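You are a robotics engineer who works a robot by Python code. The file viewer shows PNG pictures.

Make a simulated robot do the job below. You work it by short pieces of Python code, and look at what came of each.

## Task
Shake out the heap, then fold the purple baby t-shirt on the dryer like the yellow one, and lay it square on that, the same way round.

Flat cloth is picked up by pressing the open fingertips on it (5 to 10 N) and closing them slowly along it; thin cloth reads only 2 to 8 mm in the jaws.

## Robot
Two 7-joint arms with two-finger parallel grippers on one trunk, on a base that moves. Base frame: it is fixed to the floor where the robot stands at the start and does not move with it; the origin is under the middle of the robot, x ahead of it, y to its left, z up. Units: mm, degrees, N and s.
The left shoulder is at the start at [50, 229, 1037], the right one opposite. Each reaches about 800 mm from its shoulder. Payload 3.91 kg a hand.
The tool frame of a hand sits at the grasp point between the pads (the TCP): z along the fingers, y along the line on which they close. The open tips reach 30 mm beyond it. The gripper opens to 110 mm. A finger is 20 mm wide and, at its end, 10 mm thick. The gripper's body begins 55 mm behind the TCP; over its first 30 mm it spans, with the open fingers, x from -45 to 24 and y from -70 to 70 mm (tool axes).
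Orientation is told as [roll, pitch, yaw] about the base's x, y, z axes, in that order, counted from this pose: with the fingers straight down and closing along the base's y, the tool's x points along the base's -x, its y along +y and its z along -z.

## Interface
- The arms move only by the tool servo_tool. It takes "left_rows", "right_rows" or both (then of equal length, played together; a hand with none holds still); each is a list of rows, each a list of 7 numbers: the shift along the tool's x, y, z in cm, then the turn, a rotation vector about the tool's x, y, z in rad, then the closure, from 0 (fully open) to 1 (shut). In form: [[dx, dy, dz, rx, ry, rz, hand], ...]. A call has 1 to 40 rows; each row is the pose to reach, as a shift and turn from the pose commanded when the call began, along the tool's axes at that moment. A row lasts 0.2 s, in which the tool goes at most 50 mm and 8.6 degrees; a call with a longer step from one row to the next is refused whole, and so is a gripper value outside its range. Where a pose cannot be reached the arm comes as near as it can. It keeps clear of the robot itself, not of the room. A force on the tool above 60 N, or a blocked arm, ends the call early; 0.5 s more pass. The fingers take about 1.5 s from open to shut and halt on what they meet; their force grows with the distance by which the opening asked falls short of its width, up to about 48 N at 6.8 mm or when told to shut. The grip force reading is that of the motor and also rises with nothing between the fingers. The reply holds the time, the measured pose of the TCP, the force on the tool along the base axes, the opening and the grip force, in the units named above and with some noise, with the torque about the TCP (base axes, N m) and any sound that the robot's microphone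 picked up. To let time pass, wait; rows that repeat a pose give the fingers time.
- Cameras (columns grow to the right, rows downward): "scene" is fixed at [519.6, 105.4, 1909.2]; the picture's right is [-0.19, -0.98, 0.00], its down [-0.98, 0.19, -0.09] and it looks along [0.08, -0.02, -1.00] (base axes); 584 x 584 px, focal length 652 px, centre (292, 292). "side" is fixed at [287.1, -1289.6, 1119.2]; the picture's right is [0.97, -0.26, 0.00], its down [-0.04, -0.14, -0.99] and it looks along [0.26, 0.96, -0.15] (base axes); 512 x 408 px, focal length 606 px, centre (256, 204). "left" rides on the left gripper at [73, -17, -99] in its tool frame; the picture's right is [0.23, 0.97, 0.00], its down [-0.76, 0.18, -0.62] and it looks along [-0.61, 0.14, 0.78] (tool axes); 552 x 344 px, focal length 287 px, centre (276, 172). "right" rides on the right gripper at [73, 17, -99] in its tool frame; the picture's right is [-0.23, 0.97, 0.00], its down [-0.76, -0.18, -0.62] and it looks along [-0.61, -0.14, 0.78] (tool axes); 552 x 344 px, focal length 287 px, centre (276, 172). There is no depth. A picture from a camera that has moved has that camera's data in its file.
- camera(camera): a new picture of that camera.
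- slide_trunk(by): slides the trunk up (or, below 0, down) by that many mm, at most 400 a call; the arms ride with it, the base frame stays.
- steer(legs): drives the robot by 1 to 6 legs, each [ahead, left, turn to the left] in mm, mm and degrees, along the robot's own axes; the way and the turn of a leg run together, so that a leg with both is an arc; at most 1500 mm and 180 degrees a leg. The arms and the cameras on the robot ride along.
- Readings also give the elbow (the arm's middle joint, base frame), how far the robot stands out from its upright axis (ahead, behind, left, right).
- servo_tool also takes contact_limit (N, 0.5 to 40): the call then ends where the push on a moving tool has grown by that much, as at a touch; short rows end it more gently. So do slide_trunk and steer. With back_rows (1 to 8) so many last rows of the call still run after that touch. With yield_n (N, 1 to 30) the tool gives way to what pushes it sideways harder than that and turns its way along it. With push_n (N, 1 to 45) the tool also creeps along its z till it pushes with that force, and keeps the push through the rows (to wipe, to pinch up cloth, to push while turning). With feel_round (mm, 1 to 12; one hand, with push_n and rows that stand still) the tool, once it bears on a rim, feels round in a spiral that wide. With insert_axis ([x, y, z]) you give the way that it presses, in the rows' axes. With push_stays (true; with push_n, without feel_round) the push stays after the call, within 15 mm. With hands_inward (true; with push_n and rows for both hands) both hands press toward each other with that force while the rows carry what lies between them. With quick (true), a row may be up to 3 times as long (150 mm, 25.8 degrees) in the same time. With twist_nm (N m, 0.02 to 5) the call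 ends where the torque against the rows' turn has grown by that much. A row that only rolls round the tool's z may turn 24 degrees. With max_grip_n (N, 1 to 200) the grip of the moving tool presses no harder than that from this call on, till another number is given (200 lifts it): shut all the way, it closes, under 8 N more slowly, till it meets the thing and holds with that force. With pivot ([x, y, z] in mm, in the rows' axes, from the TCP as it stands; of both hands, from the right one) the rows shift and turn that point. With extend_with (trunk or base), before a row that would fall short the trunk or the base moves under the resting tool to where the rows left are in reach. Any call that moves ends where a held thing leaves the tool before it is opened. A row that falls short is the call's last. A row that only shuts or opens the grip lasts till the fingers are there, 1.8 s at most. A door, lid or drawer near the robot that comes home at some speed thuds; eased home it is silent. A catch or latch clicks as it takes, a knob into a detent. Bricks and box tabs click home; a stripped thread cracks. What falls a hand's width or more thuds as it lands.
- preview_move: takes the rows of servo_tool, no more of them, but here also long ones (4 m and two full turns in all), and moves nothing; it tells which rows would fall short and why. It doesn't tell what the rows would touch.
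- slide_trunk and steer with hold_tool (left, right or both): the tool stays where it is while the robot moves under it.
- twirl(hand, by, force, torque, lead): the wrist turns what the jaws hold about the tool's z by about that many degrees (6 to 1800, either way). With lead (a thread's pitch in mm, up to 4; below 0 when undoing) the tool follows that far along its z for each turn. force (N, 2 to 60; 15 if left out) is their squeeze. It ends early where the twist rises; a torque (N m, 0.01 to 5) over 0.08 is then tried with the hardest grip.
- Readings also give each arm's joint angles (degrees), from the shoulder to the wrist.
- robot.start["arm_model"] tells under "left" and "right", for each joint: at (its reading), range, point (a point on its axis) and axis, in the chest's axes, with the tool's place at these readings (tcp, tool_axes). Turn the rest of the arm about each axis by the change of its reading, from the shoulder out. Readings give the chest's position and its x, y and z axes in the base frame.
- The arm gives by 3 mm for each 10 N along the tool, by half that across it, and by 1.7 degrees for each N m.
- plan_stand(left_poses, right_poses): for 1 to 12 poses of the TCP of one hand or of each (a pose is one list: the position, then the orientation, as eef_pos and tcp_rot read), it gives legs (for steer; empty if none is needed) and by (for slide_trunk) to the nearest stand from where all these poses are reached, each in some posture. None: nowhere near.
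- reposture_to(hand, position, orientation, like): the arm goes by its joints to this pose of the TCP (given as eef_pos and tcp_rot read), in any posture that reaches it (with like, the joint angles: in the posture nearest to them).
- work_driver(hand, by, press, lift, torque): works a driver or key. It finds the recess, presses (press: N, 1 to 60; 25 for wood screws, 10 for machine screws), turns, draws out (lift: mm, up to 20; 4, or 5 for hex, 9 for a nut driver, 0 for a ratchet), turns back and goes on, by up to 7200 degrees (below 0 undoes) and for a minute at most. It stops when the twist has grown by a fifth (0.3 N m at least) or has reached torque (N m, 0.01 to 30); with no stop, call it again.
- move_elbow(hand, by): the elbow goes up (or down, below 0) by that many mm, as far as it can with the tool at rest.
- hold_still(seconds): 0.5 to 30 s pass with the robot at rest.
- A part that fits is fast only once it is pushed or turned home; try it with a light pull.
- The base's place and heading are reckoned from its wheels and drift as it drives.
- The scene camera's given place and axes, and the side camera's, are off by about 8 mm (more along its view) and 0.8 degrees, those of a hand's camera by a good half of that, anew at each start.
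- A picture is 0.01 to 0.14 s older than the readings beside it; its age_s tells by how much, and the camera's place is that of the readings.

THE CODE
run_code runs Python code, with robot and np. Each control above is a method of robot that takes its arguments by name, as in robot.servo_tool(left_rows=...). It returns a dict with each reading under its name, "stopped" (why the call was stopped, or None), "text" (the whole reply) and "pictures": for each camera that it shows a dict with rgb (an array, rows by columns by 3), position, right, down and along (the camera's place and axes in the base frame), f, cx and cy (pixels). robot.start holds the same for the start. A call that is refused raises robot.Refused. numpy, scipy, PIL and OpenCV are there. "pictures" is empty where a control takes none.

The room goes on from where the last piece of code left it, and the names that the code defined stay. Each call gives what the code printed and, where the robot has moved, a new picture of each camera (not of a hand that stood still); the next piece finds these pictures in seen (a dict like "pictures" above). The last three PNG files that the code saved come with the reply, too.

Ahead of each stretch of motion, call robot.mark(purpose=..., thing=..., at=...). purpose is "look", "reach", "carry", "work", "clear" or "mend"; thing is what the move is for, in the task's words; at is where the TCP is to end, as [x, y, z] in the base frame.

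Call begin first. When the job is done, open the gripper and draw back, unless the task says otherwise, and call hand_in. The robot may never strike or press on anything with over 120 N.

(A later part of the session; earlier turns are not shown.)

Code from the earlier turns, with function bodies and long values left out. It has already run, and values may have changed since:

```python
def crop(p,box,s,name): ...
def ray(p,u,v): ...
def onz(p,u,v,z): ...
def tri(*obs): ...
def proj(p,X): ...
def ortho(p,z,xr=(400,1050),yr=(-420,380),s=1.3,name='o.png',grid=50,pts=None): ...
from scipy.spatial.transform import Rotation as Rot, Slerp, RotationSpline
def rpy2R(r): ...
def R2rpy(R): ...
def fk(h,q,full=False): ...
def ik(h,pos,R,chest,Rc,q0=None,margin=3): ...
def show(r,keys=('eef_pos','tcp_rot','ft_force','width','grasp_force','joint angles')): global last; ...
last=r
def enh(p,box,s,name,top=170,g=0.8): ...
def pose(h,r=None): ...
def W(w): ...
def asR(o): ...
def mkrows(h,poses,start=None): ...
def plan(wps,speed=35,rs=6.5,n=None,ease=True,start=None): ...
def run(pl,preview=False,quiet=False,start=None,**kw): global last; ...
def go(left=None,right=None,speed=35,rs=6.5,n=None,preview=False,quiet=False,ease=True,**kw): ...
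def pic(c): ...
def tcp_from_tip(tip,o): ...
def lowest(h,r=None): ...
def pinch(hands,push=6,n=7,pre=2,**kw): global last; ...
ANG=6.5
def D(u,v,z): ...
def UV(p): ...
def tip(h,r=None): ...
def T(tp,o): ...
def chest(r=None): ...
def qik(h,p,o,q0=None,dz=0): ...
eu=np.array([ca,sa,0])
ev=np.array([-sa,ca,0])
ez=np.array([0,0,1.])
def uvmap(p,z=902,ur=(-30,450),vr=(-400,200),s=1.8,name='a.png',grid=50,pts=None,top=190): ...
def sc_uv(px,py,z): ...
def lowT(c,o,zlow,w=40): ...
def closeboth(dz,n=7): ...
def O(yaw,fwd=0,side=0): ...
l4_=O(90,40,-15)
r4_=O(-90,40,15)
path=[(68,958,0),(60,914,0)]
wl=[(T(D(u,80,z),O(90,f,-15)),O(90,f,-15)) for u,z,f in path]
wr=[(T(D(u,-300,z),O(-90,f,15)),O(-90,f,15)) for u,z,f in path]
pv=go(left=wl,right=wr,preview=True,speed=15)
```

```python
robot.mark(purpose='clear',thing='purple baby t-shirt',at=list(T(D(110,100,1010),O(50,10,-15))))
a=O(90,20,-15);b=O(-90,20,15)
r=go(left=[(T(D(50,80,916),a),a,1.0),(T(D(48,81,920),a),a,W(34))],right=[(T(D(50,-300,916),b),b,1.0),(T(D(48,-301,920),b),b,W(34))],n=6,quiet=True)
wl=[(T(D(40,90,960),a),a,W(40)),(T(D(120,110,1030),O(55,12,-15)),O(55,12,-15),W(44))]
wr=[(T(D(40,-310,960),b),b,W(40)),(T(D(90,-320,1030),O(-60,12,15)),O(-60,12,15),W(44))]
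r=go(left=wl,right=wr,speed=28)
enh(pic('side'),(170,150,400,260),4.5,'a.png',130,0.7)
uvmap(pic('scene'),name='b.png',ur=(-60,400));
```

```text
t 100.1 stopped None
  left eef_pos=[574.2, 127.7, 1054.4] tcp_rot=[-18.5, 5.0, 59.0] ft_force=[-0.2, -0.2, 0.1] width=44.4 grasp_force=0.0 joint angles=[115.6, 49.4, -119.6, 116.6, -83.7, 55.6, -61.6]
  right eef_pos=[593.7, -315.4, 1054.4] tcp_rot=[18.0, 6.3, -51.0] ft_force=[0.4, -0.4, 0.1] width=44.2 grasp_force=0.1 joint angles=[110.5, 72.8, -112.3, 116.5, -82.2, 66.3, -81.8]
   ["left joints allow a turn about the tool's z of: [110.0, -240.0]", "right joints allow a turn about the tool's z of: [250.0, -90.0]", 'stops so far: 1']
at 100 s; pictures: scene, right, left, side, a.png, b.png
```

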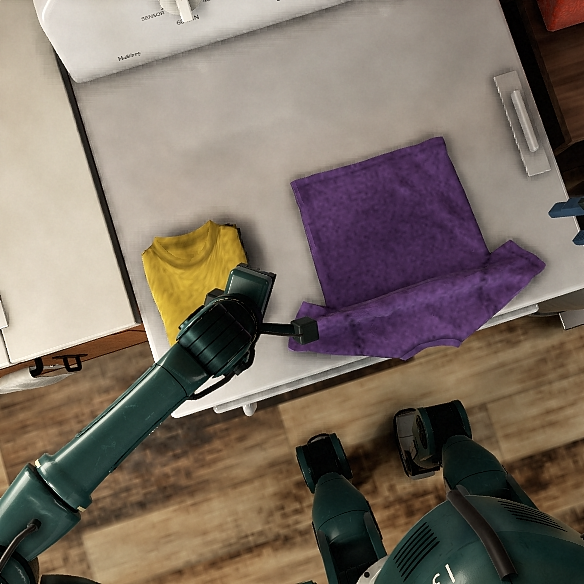

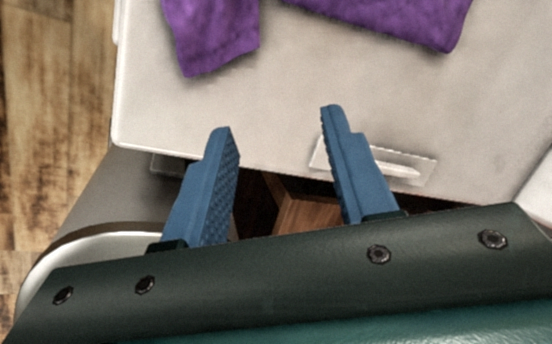

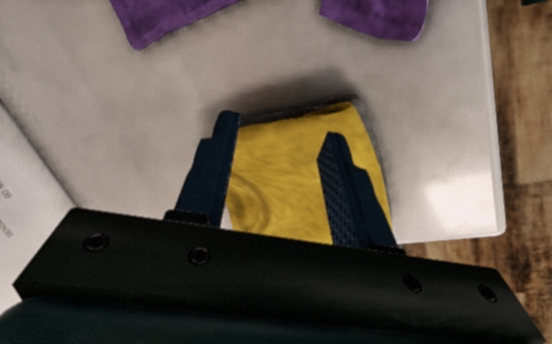

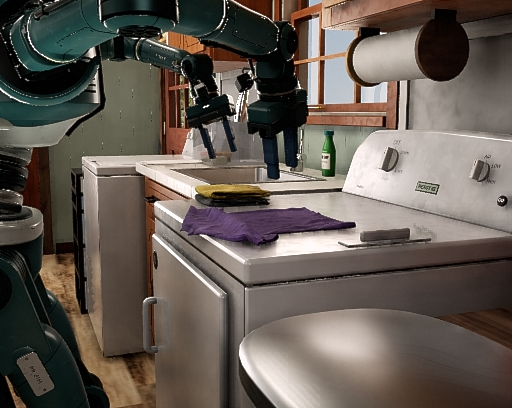

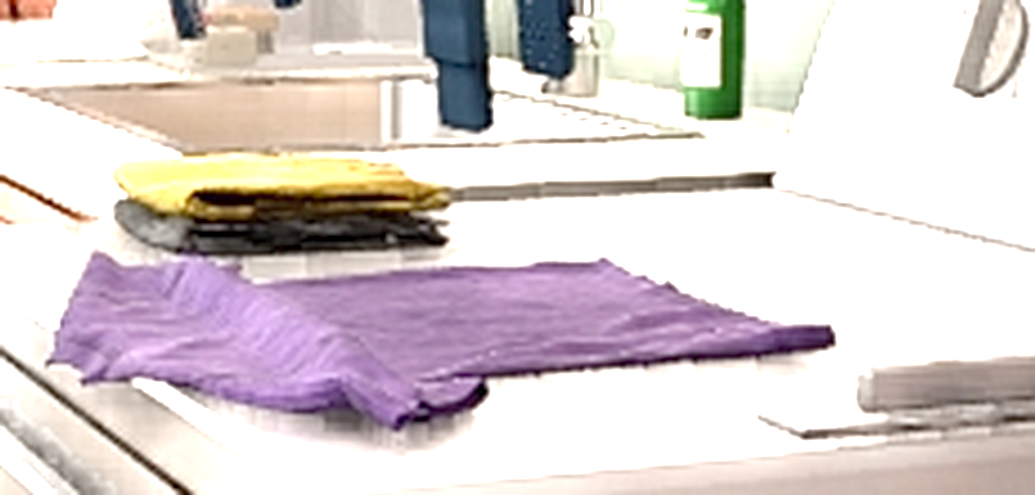

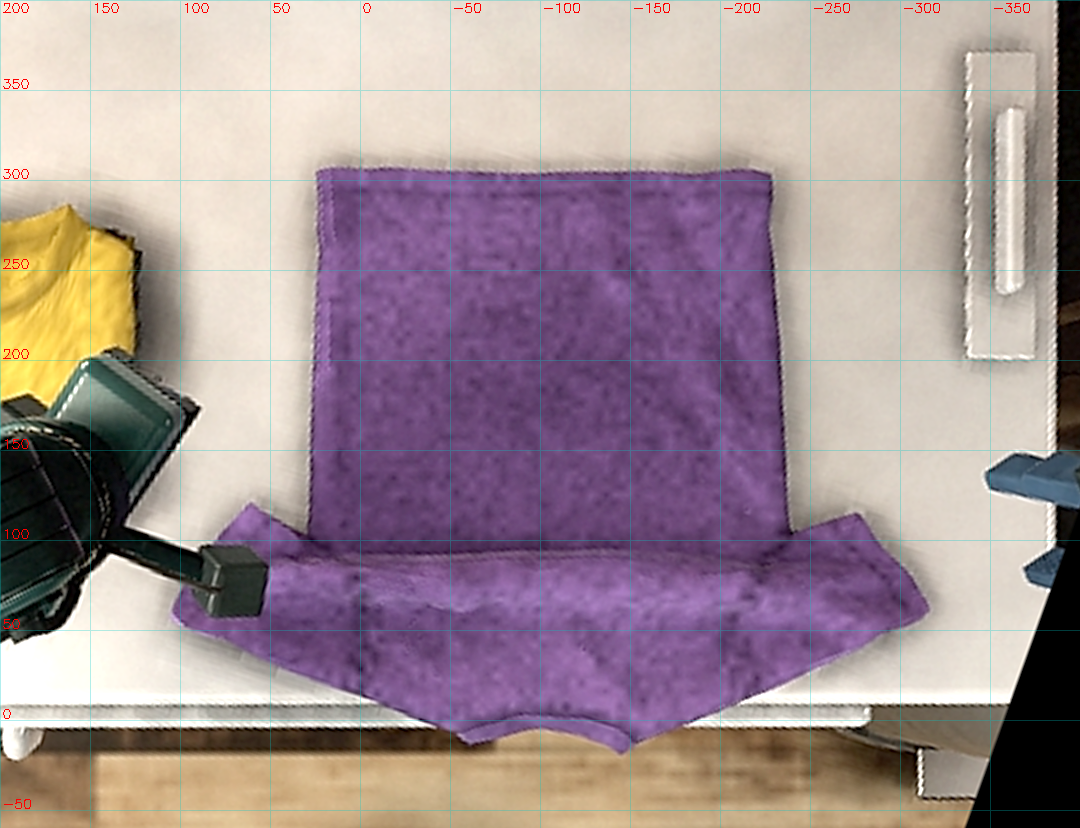

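```python
oh=O(0,22,0)
wl=[(T(D(265,6,955),oh),oh,W(42))];wr=[(T(D(265,-224,955),oh),oh,W(42))]
pv=go(left=wl,right=wr,preview=True)
if 'every row' in pv['text']:
    robot.mark(purpose='reach',thing='purple baby t-shirt (hem corners)',at=list(T(D(275,6,905),oh)))
    r=go(left=wl,right=wr,rs=7.5)
    uvmap(pic('left'),z=902,ur=(200,360),vr=(-80,80),s=4,name='a.png',grid=20)
    uvmap(pic('right'),z=902,ur=(200,360),vr=(-300,-140),s=4,name='b.png',grid=20)
```

```text
12 rows: every row is in reach
t 102.7 stopped None
  left eef_pos=[726.7, 35.7, 976.5] tcp_rot=[0.1, -21.9, 6.7] ft_force=[-0.2, 0.1, -0.1] width=41.4 grasp_force=0.0 joint angles=[101.0, 11.4, -121.7, 76.1, -93.7, 55.6, -109.2]
  right eef_pos=[753.5, -193.6, 978.3] tcp_rot=[0.1, -21.8, 6.4] ft_force=[-0.3, -0.8, 0.2] width=44.2 grasp_force=0.1 joint angles=[97.9, 31.4, -115.6, 82.9, -99.1, 55.8, -124.7]
   ["left joints allow a turn about the tool's z of: [60.0, -280.0]", "right joints allow a turn about the tool's z of: [300.0, -40.0]", 'stops so far: 1']
at 103 s; pictures: scene, right, left, side, a.png, b.png
```

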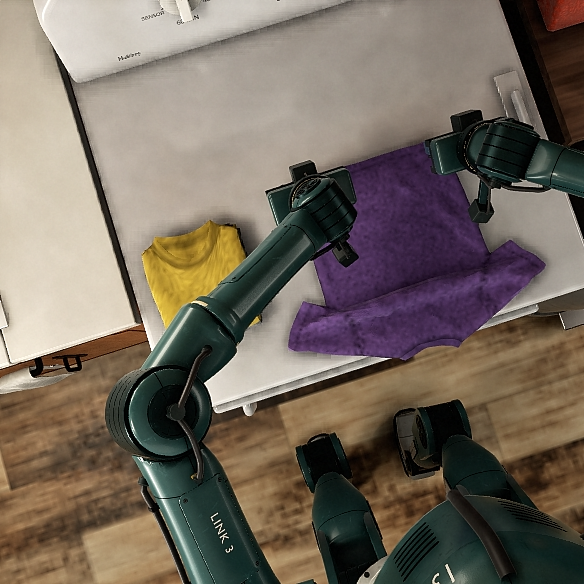

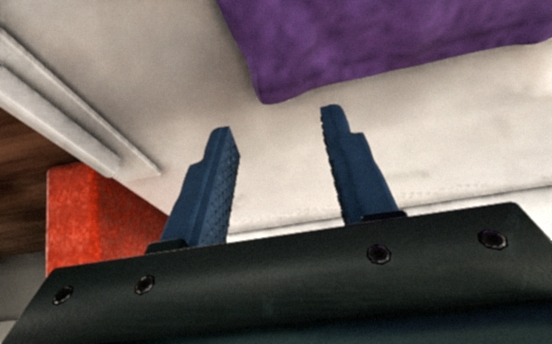

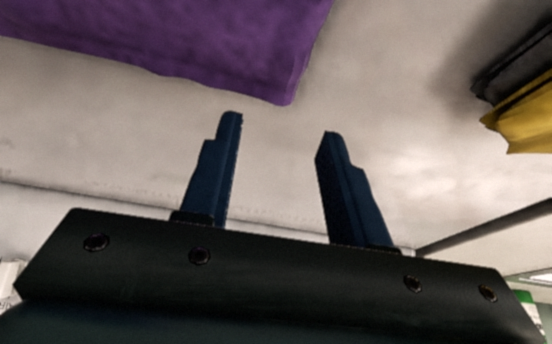

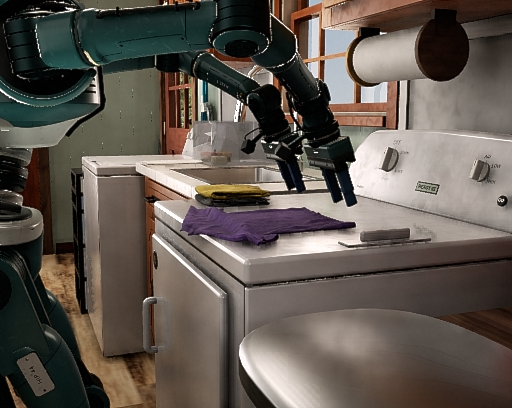

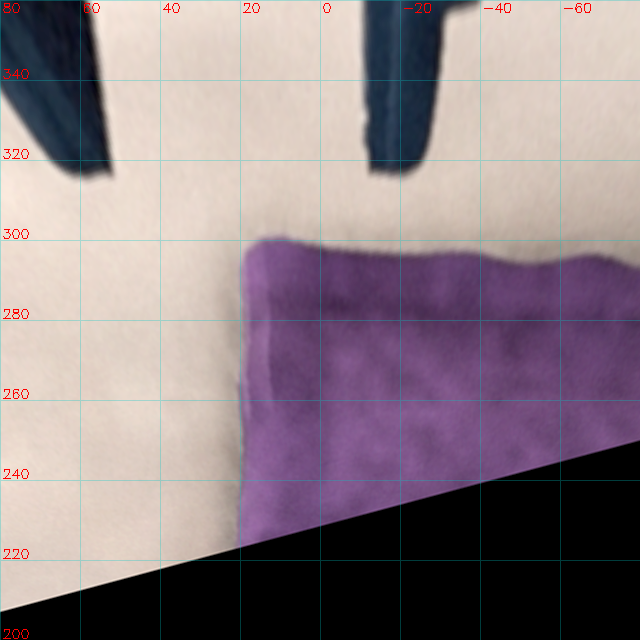

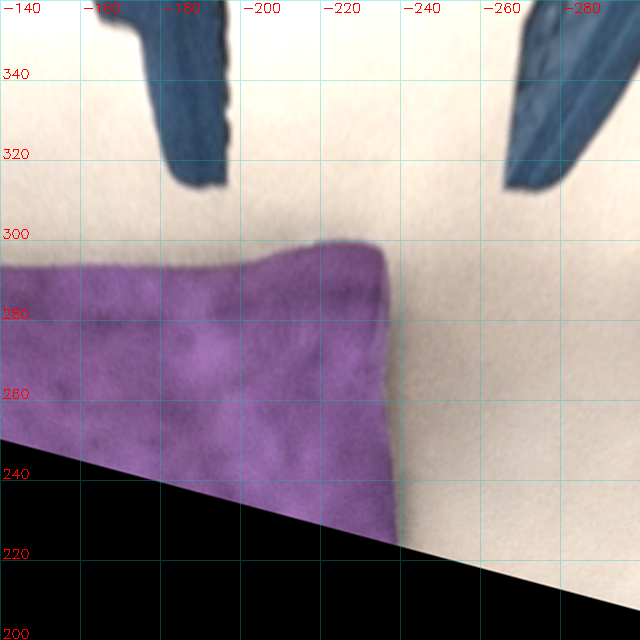

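```python
r=go(left=[(lowT((273,6),oh,904,42),oh)],right=[(lowT((272,-224),oh,904,42),oh)],speed=20,quiet=True)
robot.mark(purpose='work',thing='purple baby t-shirt (pinch the hem corners)',at=list(lowT((274,6),oh,900,42)))
r=pinch(['left','right'],push=5,pre=4,n=7)
print(lowest('left'),lowest('right'))
enh(pic('left'),(150,0,450,200),3,'a.png',150)
enh(pic('right'),(150,0,450,200),3,'b.png',150)
```

```text
t 116.7 stopped None
  left eef_pos=[737.5, 33.7, 931.2] tcp_rot=[-0.5, -22.6, 6.3] ft_force=[0.6, -2.5, 5.8] width=5.6 grasp_force=5.4 joint angles=[95.7, 8.5, -124.5, 70.0, -95.5, 50.3, -109.8]
  right eef_pos=[761.0, -189.9, 932.1] tcp_rot=[0.4, -22.2, 6.6] ft_force=[-0.3, 3.6, 4.0] width=4.8 grasp_force=5.5 joint angles=[92.9, 28.5, -117.6, 77.6, -101.0, 50.4, -124.6]
   ["left joints allow a turn about the tool's z of: [60.0, -290.0]", "right joints allow a turn about the tool's z of: [330.0, -50.0]", 'stops so far: 1']
899.5747854417917 900.4789285389372
at 117 s; pictures: scene, right, left, side, a.png, b.png
```

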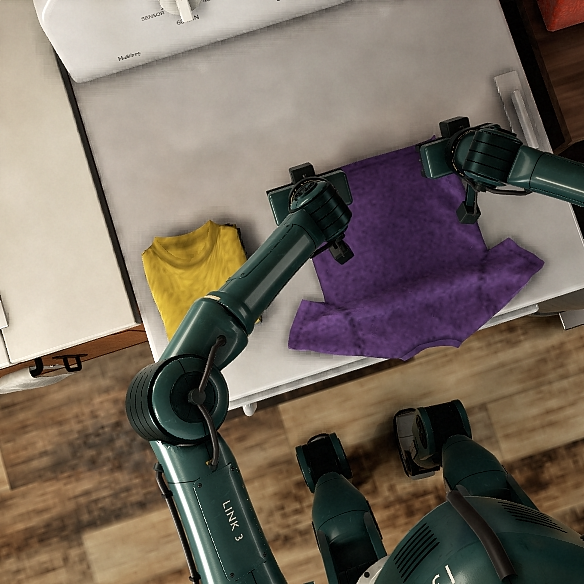

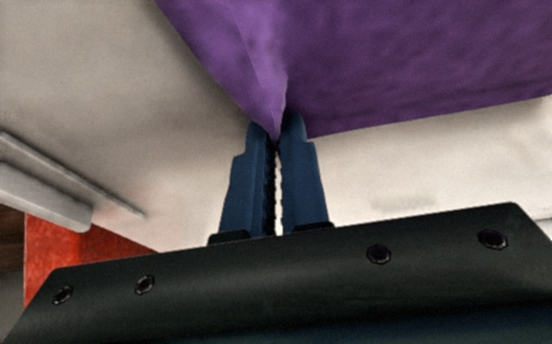

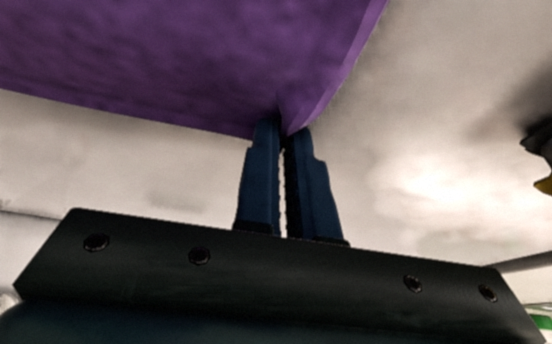

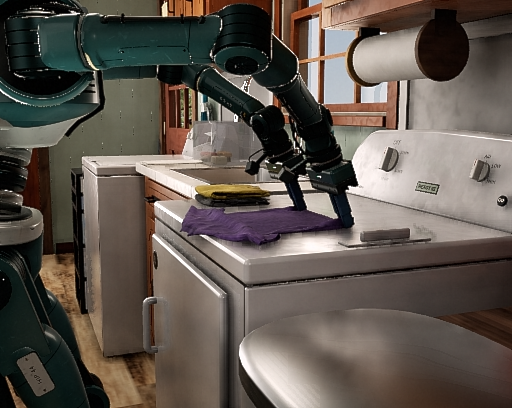

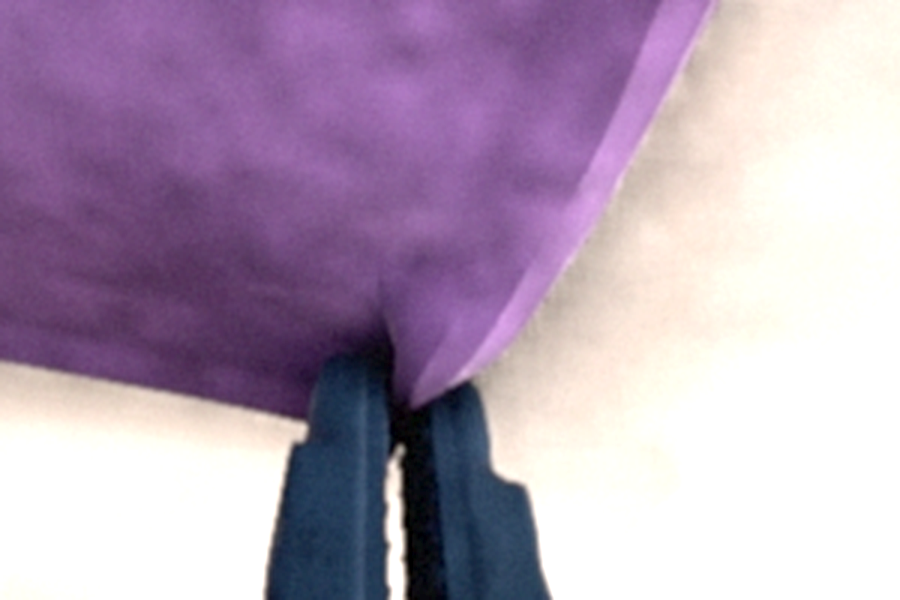

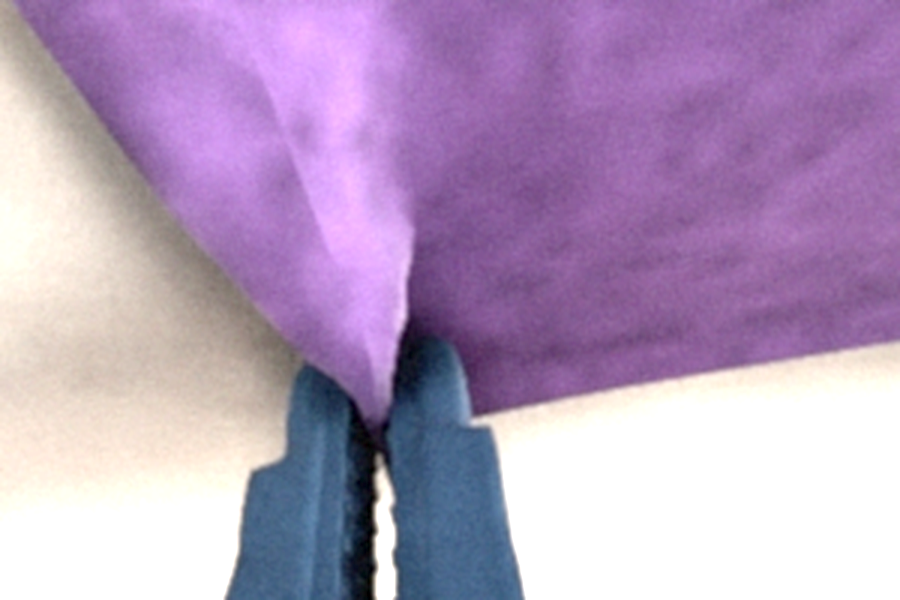

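```python
pl,Rl=pose('left');pr,Rr_=pose('right')
wl=[(pl+5*ez+3*eu-2*ev,None),(pl+9*ez+46*eu-3*ev,None)];wr=[(pr+5*ez+3*eu+2*ev,None),(pr+9*ez+46*eu+3*ev,None)]
robot.mark(purpose='work',thing='purple baby t-shirt (draw it smooth)',at=list(wl[-1][0]))
r=go(left=wl,right=wr,n=4)
enh(pic('side'),(170,150,400,260),4.5,'a.png',130,0.7)
uvmap(pic('scene'),name='b.png',ur=(-60,400));
```

```text
t 117.9 stopped None
  left eef_pos=[783.5, 37.9, 935.6] tcp_rot=[0.0, -22.1, 6.5] ft_force=[0.0, -2.4, -0.1] width=2.8 grasp_force=47.8 joint angles=[91.1, 3.7, -120.6, 52.4, -89.0, 52.9, -124.1]
  right eef_pos=[806.1, -183.6, 938.1] tcp_rot=[0.0, -21.9, 6.6] ft_force=[-0.8, 2.0, 0.2] width=4.8 grasp_force=5.4 joint angles=[90.1, 22.1, -114.1, 62.1, -94.3, 52.0, -136.0]
   ["left joints allow a turn about the tool's z of: [40.0, -300.0]", "right joints allow a turn about the tool's z of: [310.0, -30.0]", 'stops so far: 1']
at 118 s; pictures: scene, right, left, side, a.png, b.png
```

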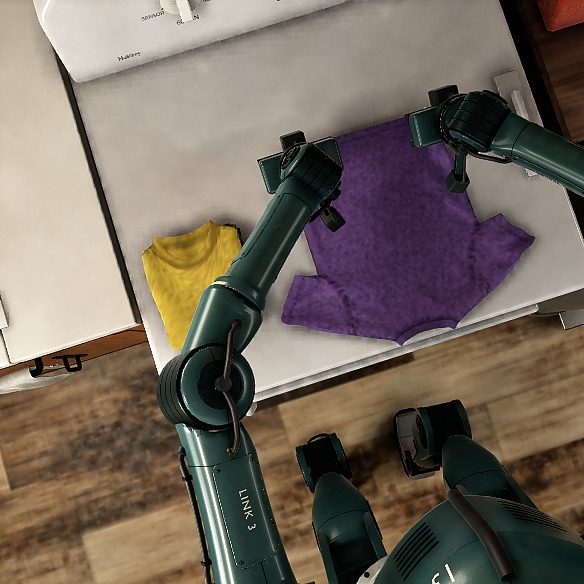

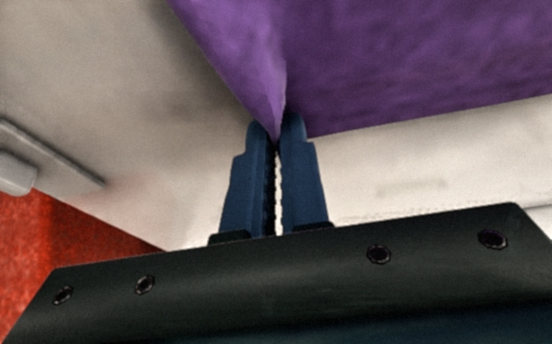

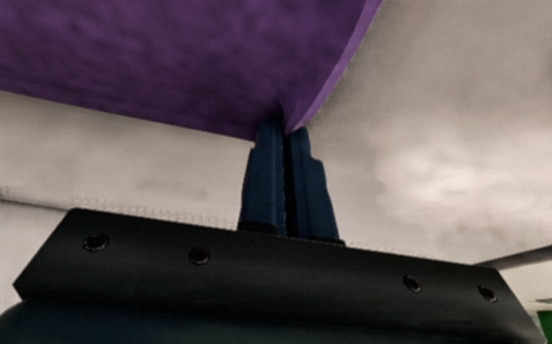

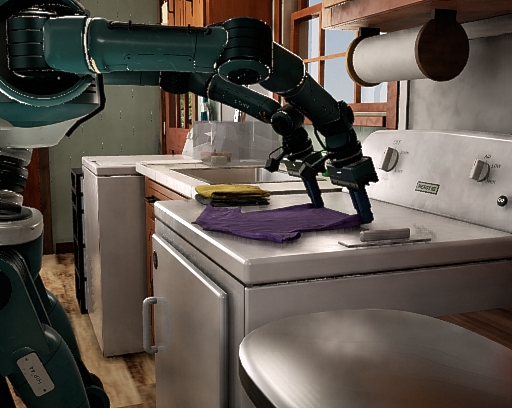

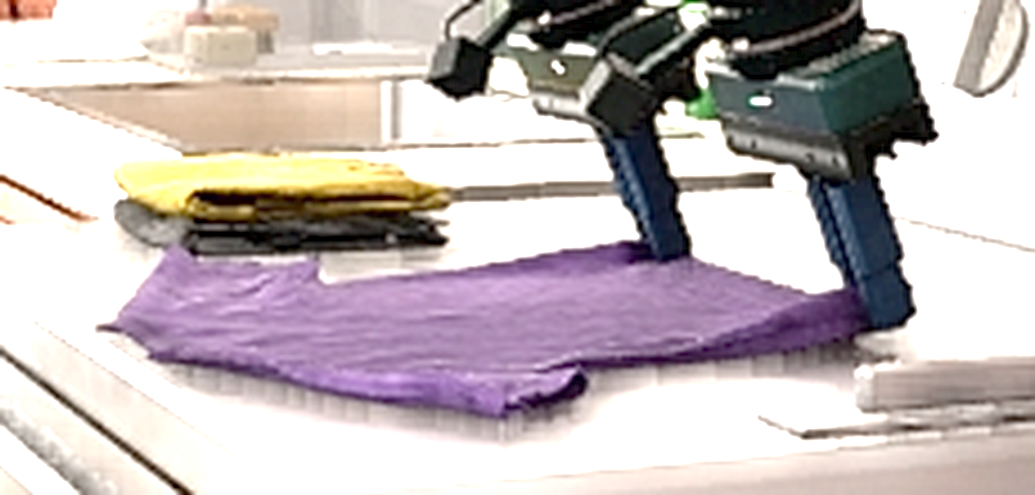

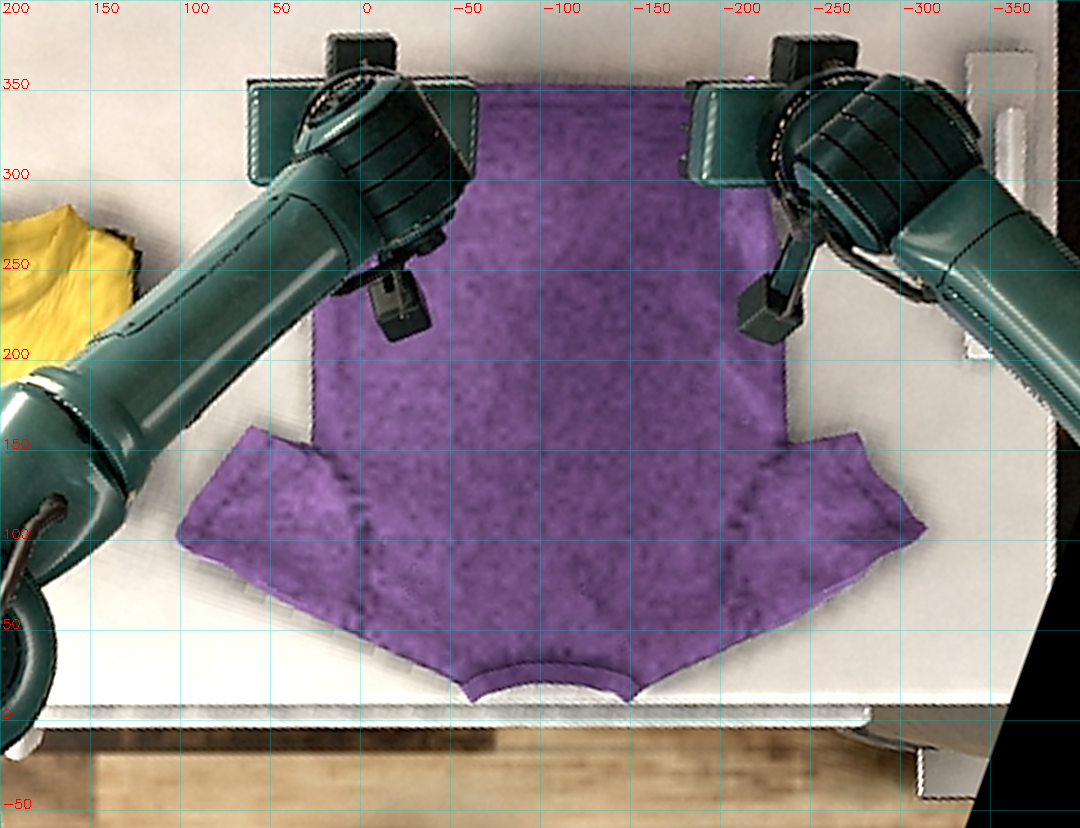

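```python
SCflat=pic('scene')
print(UV(last['left_elbow']),UV(last['right_elbow']),UV(tip('left')),UV(tip('right')),last['chest position'])
def segd(a,b,c,d):
    s=np.linspace(0,1,25)[:,None];A=a+(b-a)*s;B=c+(d-c)*s
    return np.linalg.norm(A[:,None]-B[None],axis=2).min()
def caps(h,q):
    c,Rc=chest();p,R,pts=fk(h,q,True);w=lambda x:Rc@x+c
    p=w(p);R=Rc@R;sy=-17 if h=='left' else 17
    t=lambda v:p+R@np.array(v,float)
    return {'upper':(w(pts[1]),w(pts[3]),55),'fore':(w(pts[3]),w(pts[5]),42),'hand':(w(pts[5]),t([0,0,-100]),45),'body':(t([-10,-50,-75]),t([-10,50,-75]),36),'cam':(t([73,sy,-99]),t([85,sy,-115]),22),'fing':(t([0,0,-55]),t([0,0,25]),20)}
def clear(ql,qr):
    A=caps('left',ql);B=caps('right',qr)
    return sorted((round(segd(*a[:2],*b[:2])-a[2]-b[2]),ka,kb) for ka,a in A.items() for kb,b in B.items())[:2]
def Oy(yaw,tilt): return rpy2R([0,-tilt,yaw+ANG])
ql=last['left_joint angles']
for yaw,tilt in ((-20,0),(-20,25),(-20,40),(0,25),(0,40),(15,40)):
    o=Oy(yaw,tilt);q,e=qik('right',lowT((103,76),o,900),o);print(yaw,tilt,q,e,clear(ql,q))
```

```text
[  33.6  190.4 1221.9] [ 3.0000e-01 -3.6940e+02  1.2189e+03] [322.2   2.5 912.4] [ 319.5 -220.1  914.9] [145.0, -68.3, 1226.2]
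-20 0 [  90.  -11. -111.   68.  -82.   71.  -85.] 0.0 [(-26, 'fore', 'hand'), (-23, 'fore', 'fore')]
-20 25 [  91.  -16. -114.   79. -108.   77.  -61.] 0.0 [(31, 'fore', 'hand'), (34, 'fore', 'fore')]
-20 40 [  86.  -19. -115.   81. -124.   88.  -53.] 0.0 [(63, 'upper', 'hand'), (66, 'upper', 'fore')]
0 25 [  90.   -9. -112.   87. -116.   72.  -76.] 0.0 [(42, 'fore', 'hand'), (45, 'fore', 'fore')]
0 40 [  84.  -10. -112.   93. -137.   82.  -66.] 0.0 [(82, 'upper', 'hand'), (85, 'upper', 'fore')]
15 40 [  81.   -2. -110.   99. -144.   75.  -80.] 0.0 [(75, 'cam', 'body'), (105, 'fore', 'hand')]
at 118 s; pictures: none, as the robot has not moved
```

```python
pr,Rr_=pose('right')
robot.mark(purpose='clear',thing='purple baby t-shirt (right hem corner)',at=list(pr+50*ez))
r=go(right=[(pr-4*ev+2*ez,None,W(36))],n=2,ease=False,quiet=True)
pr,Rr_=pose('right')
os_=Oy(-10,33)
wr=[(pr+45*ez-6*ev-8*eu,None,W(40)),(T(D(140,-130,985),Oy(0,28)),Oy(0,28),W(42)),(T(D(92,75,952),os_),os_,W(42))]
pv=go(right=wr,preview=True)
if 'every row' in pv['text']:
    robot.mark(purpose='reach',thing='purple baby t-shirt (left sleeve)',at=list(lowT((103,76),os_,900)))
    r=go(right=wr)
    uvmap(pic('right'),z=903,ur=(30,190),vr=(-20,140),s=4,name='a.png',grid=20)
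    uvmap(pic('scene'),name='b.png',ur=(-60,400))
```

```text
16 rows: every row is in reach
t 122.5 stopped None
  left eef_pos=[783.5, 38.1, 935.9] tcp_rot=[0.1, -22.2, 6.4] ft_force=[-0.3, 0.0, 0.0] width=2.8 grasp_force=47.9 joint angles=[91.2, 3.7, -120.8, 52.5, -89.2, 52.9, -123.9]
  right eef_pos=[541.5, 86.5, 972.5] tcp_rot=[-0.1, -33.2, -3.4] ft_force=[0.0, -0.4, -0.1] width=42.8 grasp_force=0.0 joint angles=[94.3, -13.2, -110.8, 91.1, -116.9, 82.6, -61.1]
   ["right joints allow a turn about the tool's z of: [260.0, -110.0]", 'stops so far: 1']
at 122 s; pictures: scene, right, side, a.png, b.png
```

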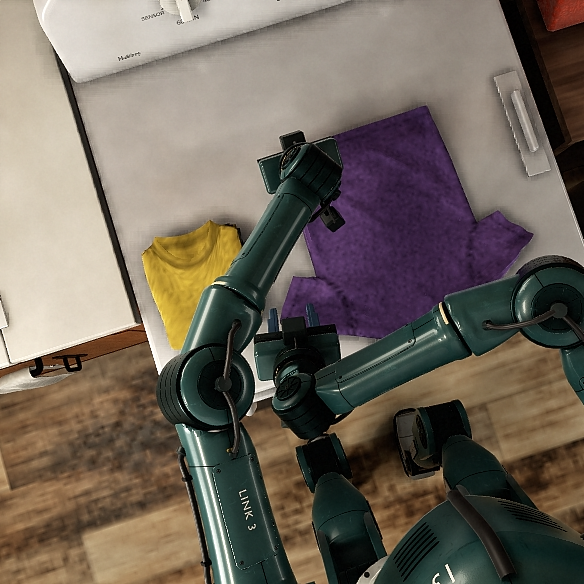

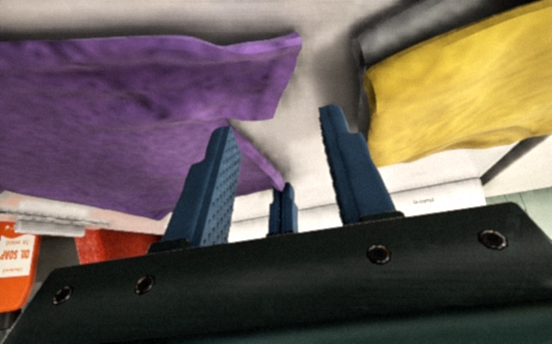

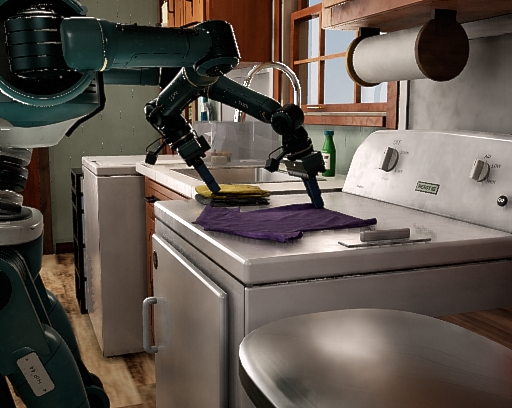

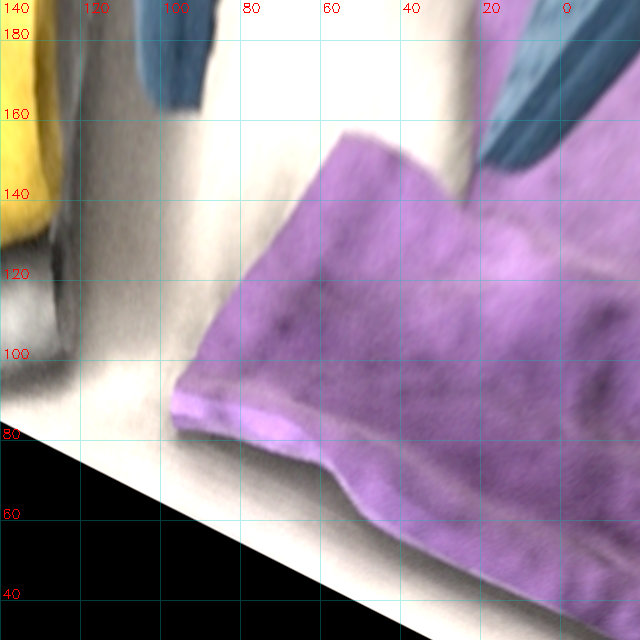

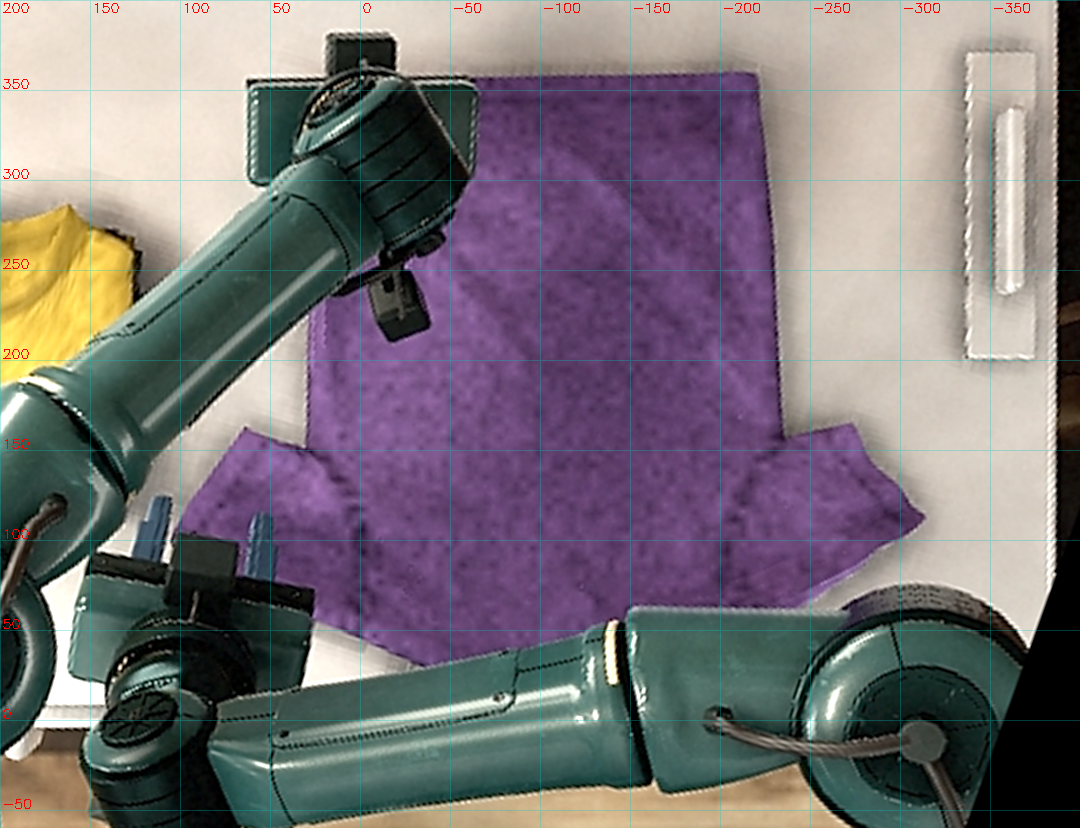

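```python
r=go(right=[(lowT((102,76),os_,904,42),os_)],speed=20,quiet=True)
robot.mark(purpose='work',thing='purple baby t-shirt (pinch the left sleeve)',at=list(lowT((104,76),os_,900,42)))
r=pinch(['right'],push=5,pre=3,n=7)
print(lowest('right'),UV(tip('right')),UV(tip('left')))
enh(pic('right'),(100,0,450,240),3,'b.png',150)
uvmap(pic('scene'),name='a.png',ur=(-60,400));
```

```text
t 126.7 stopped None
  left eef_pos=[783.4, 38.2, 936.1] tcp_rot=[0.1, -22.2, 6.4] ft_force=[-0.2, -0.1, -0.1] width=2.8 grasp_force=48.1 joint angles=[91.2, 3.7, -120.8, 52.5, -89.2, 52.9, -123.9]
  right eef_pos=[556.5, 88.3, 930.9] tcp_rot=[0.1, -33.4, -3.8] ft_force=[-0.7, -1.1, 4.9] width=2.8 grasp_force=48.3 joint angles=[89.7, -14.5, -115.3, 85.4, -120.4, 78.4, -61.4]
   ["right joints allow a turn about the tool's z of: [260.0, -110.0]", 'stops so far: 1']
900.336098261243 [106.5  75.9 910. ] [322.2   2.8 913. ]
at 127 s; pictures: scene, right, side, b.png, a.png
```

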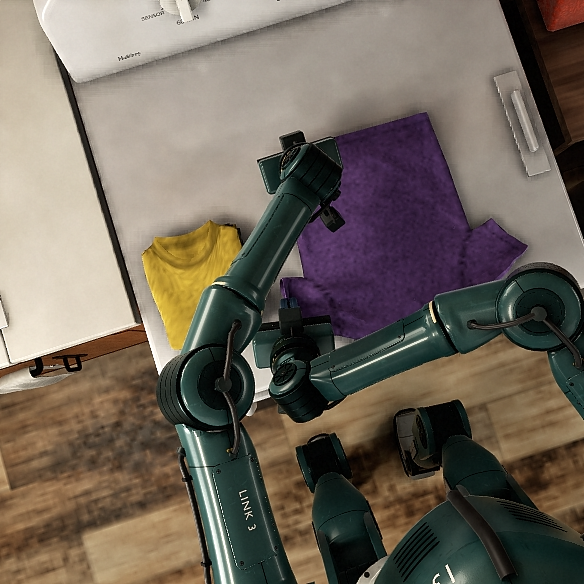

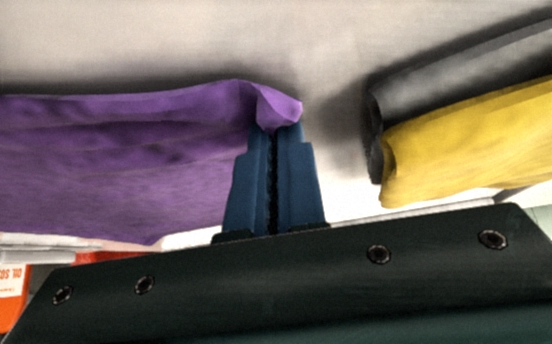

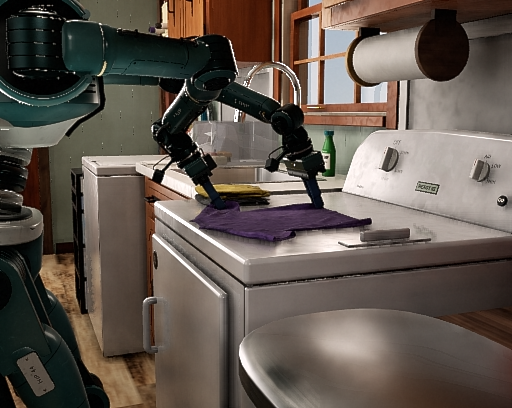

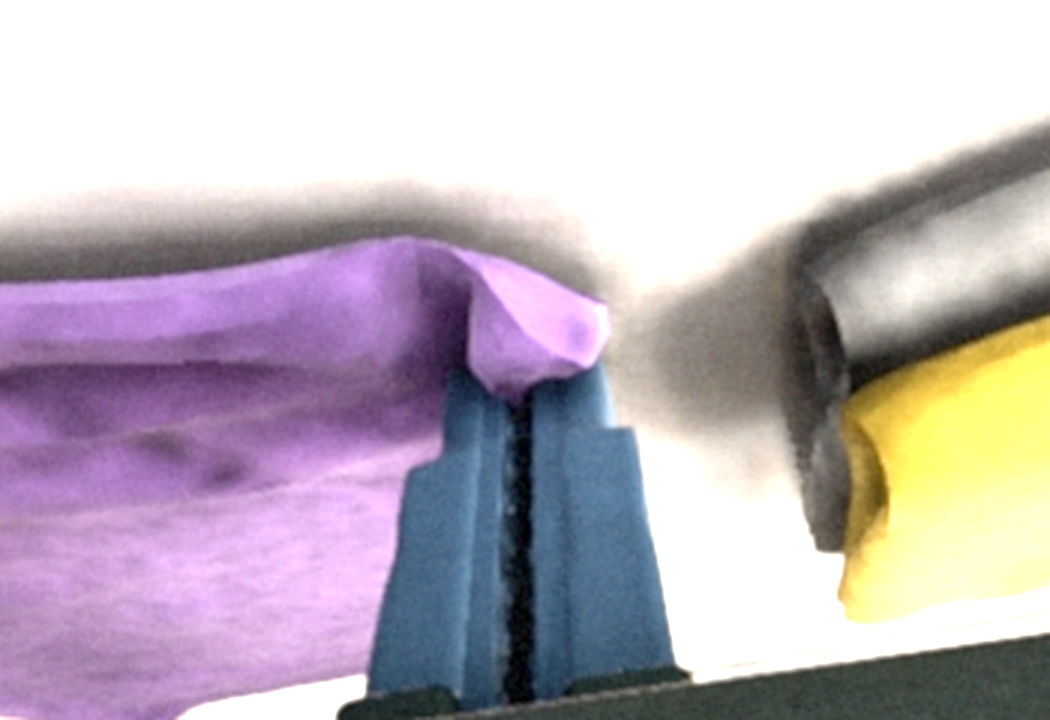

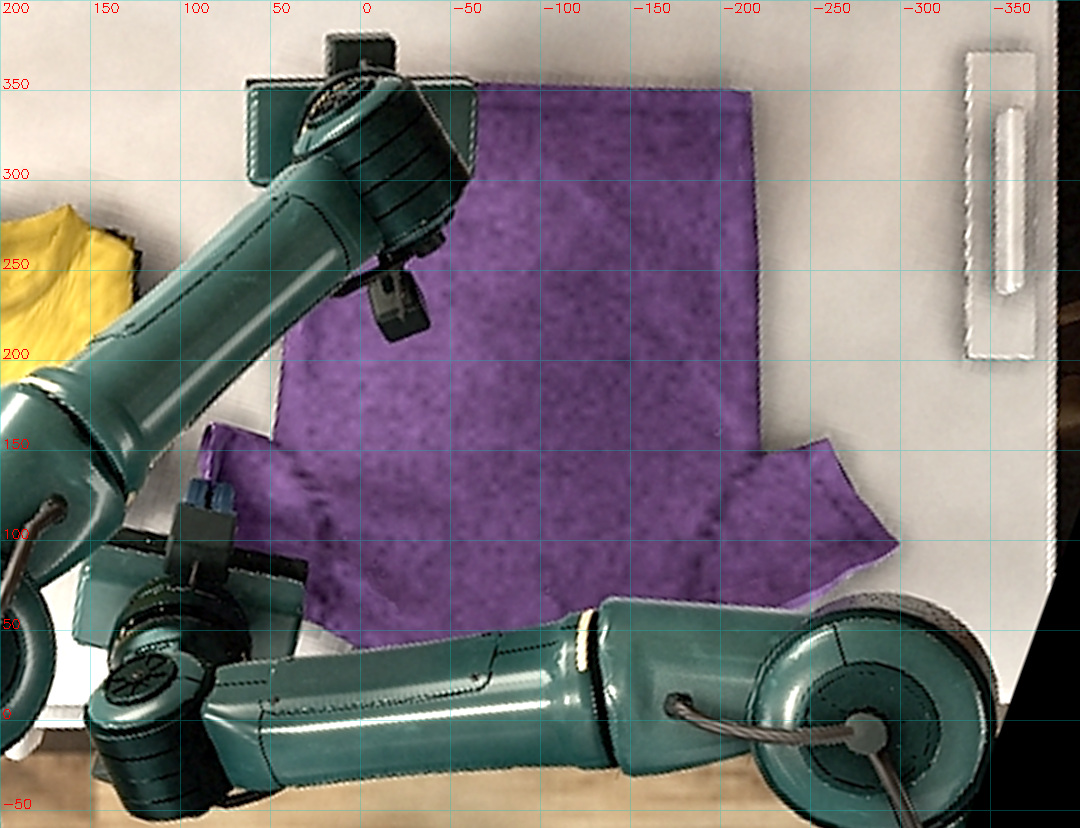

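```python
def arc(h,v_end,zend,hgt,o_end,N=14,du=0):
    p0=UV(tip(h));R_0=pose(h)[1];sl=Slerp([0,1],Rot.from_matrix([R_0,asR(o_end)]));out=[]
    for i in range(1,N+1):
        s=i/N;s=s*s*(3-2*s)*0.5+s*0.5;th=np.pi*s
        v=p0[1]+(v_end-p0[1])*(1-np.cos(th))/2;z=p0[2]+(zend-p0[2])*s+hgt*np.sin(th)
        R=sl(s).as_matrix();out.append((T(D(p0[0]+du*s,v,z),R),R,1.0))
    return out
PL={'left':arc('left',-43,921,17,O(0,38,16),du=-2),'right':arc('right',-103,922,66,O(8,25,25),du=-1)}
pv=run(PL,preview=True)
if 'every row' in pv['text']:
    robot.mark(purpose='work',thing='purple baby t-shirt (fold the left side in)',at=list(PL['right'][-1][0]))
    r=run(PL)
    uvmap(pic('scene'),name='a.png',ur=(-60,400))
    enh(pic('side'),(170,150,400,260),4.5,'b.png',130,0.7)
```

```text
14 rows: every row is in reach
t 129.9 stopped None
  left eef_pos=[782.2, -14.9, 940.1] tcp_rot=[15.7, -38.0, 6.7] ft_force=[-0.1, 0.2, -0.1] width=2.8 grasp_force=47.7 joint angles=[87.3, -10.2, -121.9, 47.5, -114.5, 65.6, -99.3]
  right eef_pos=[581.9, -102.7, 939.5] tcp_rot=[21.5, -28.0, 14.6] ft_force=[0.1, -0.2, 0.5] width=2.8 grasp_force=47.6 joint angles=[94.2, 39.3, -121.7, 118.2, -131.4, 36.0, -94.4]
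   ["left joints allow a turn about the tool's z of: [70.0, -290.0]", "right joints allow a turn about the tool's z of: [340.0, -110.0]", 'stops so far: 1']
at 130 s; pictures: scene, right, left, side, a.png, b.png
```

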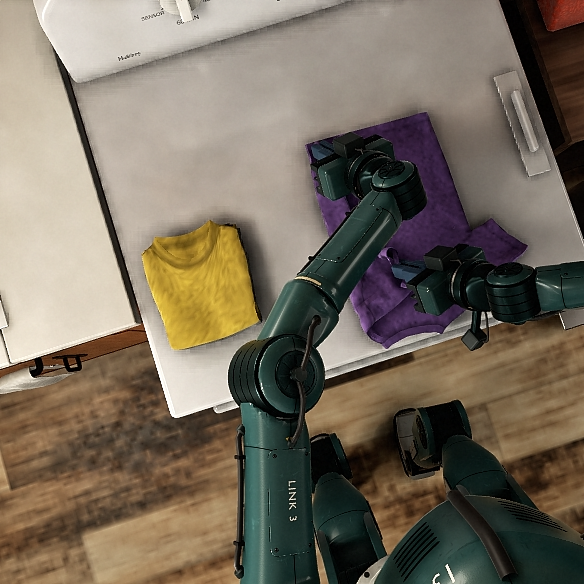

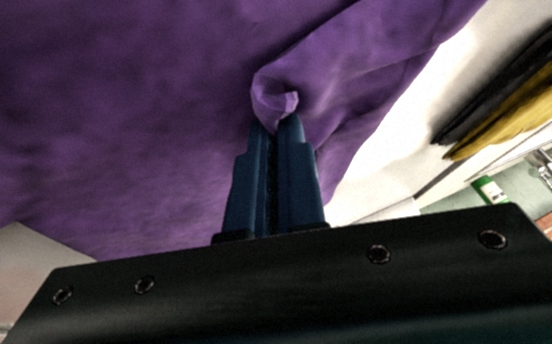

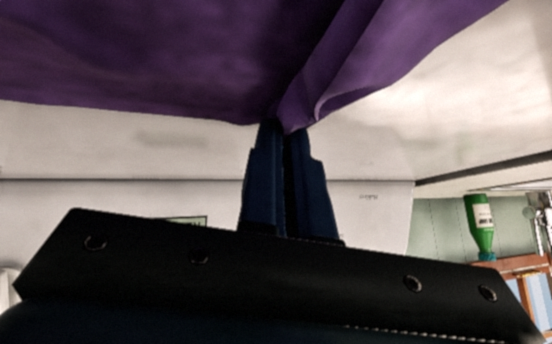

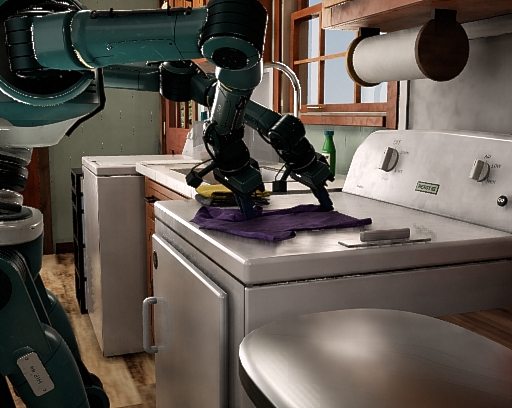

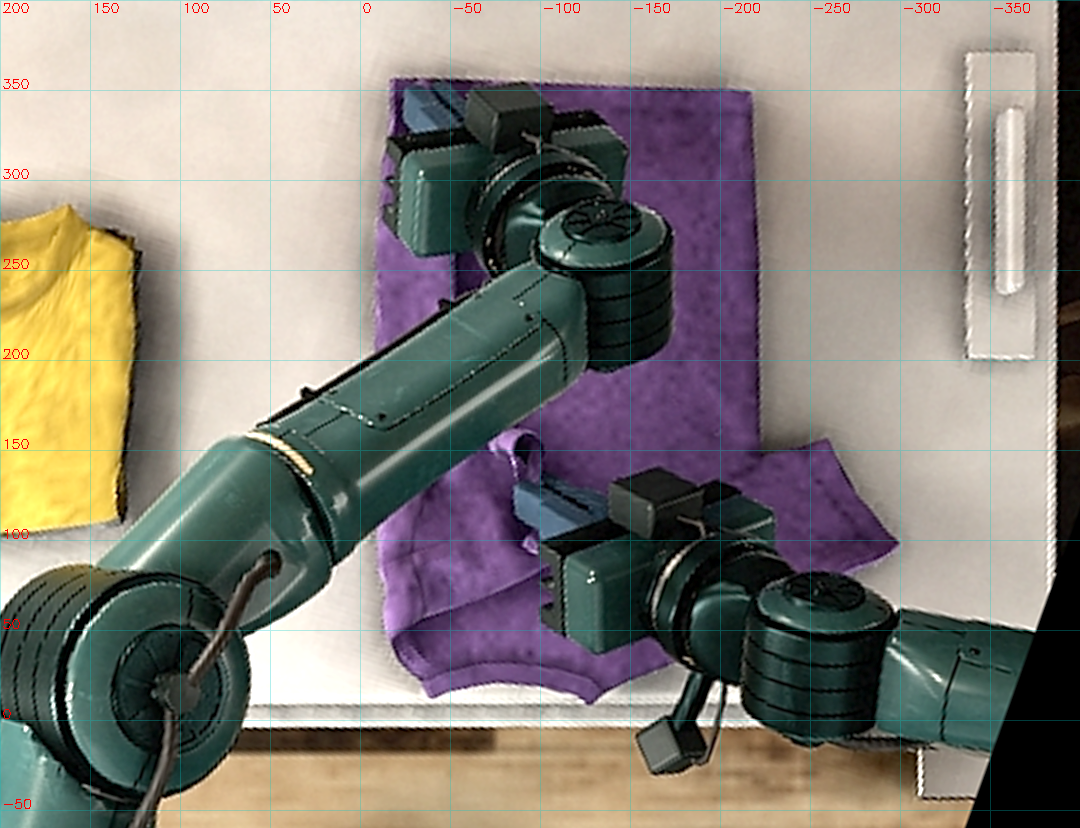

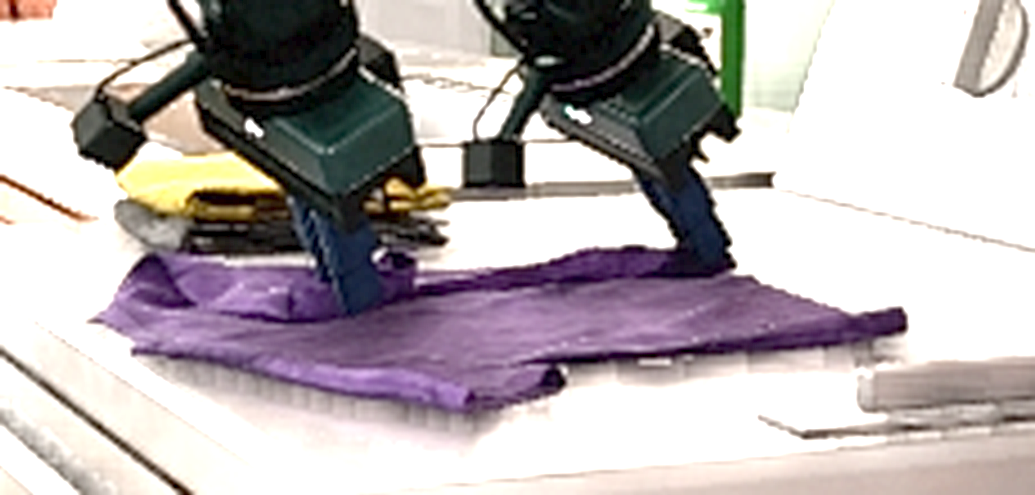

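```python
pl,Rl=pose('left');pr,Rr_=pose('right')
robot.mark(purpose='clear',thing='purple baby t-shirt (left side folded)',at=list(pr-50*ev+70*ez))
PL={'left':[],'right':[]}
for dv,dzl,dzr,w in ((-5,1,2,14),(-11,3,5,26),(-17,4,7,32),(-28,5,8,32),(-40,12,14,32),(-48,35,35,36),(-50,62,62,40)):
    PL['left'].append((pl+dv*ev*0.85+dzl*ez-dzl*0.4*eu,Rl,W(w)));PL['right'].append((pr+dv*ev+dzr*ez,Rr_,W(w)))
pv=run(PL,preview=True)
if 'every row' in pv['text']:
    r=run(PL)
    uvmap(pic('scene'),name='a.png',ur=(-60,400))
    enh(pic('side'),(170,150,400,260),4.5,'b.png',130,0.7)
```

```text
7 rows: every row is in reach
t 131.8 stopped None
  left eef_pos=[762.5, -60.2, 1002.5] tcp_rot=[15.7, -38.0, 6.7] ft_force=[-0.1, 0.1, -0.3] width=39.8 grasp_force=0.1 joint angles=[94.2, -13.3, -117.8, 51.7, -110.7, 73.3, -98.6]
  right eef_pos=[587.2, -151.8, 1001.8] tcp_rot=[21.7, -27.6, 14.4] ft_force=[0.6, -0.5, 0.4] width=40.0 grasp_force=0.1 joint angles=[105.9, 50.5, -122.8, 123.7, -112.4, 36.3, -111.6]
   ["left joints allow a turn about the tool's z of: [70.0, -290.0]", "right joints allow a turn about the tool's z of: [300.0, -80.0]", 'stops so far: 1']
at 132 s; pictures: scene, right, left, side, a.png, b.png
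```

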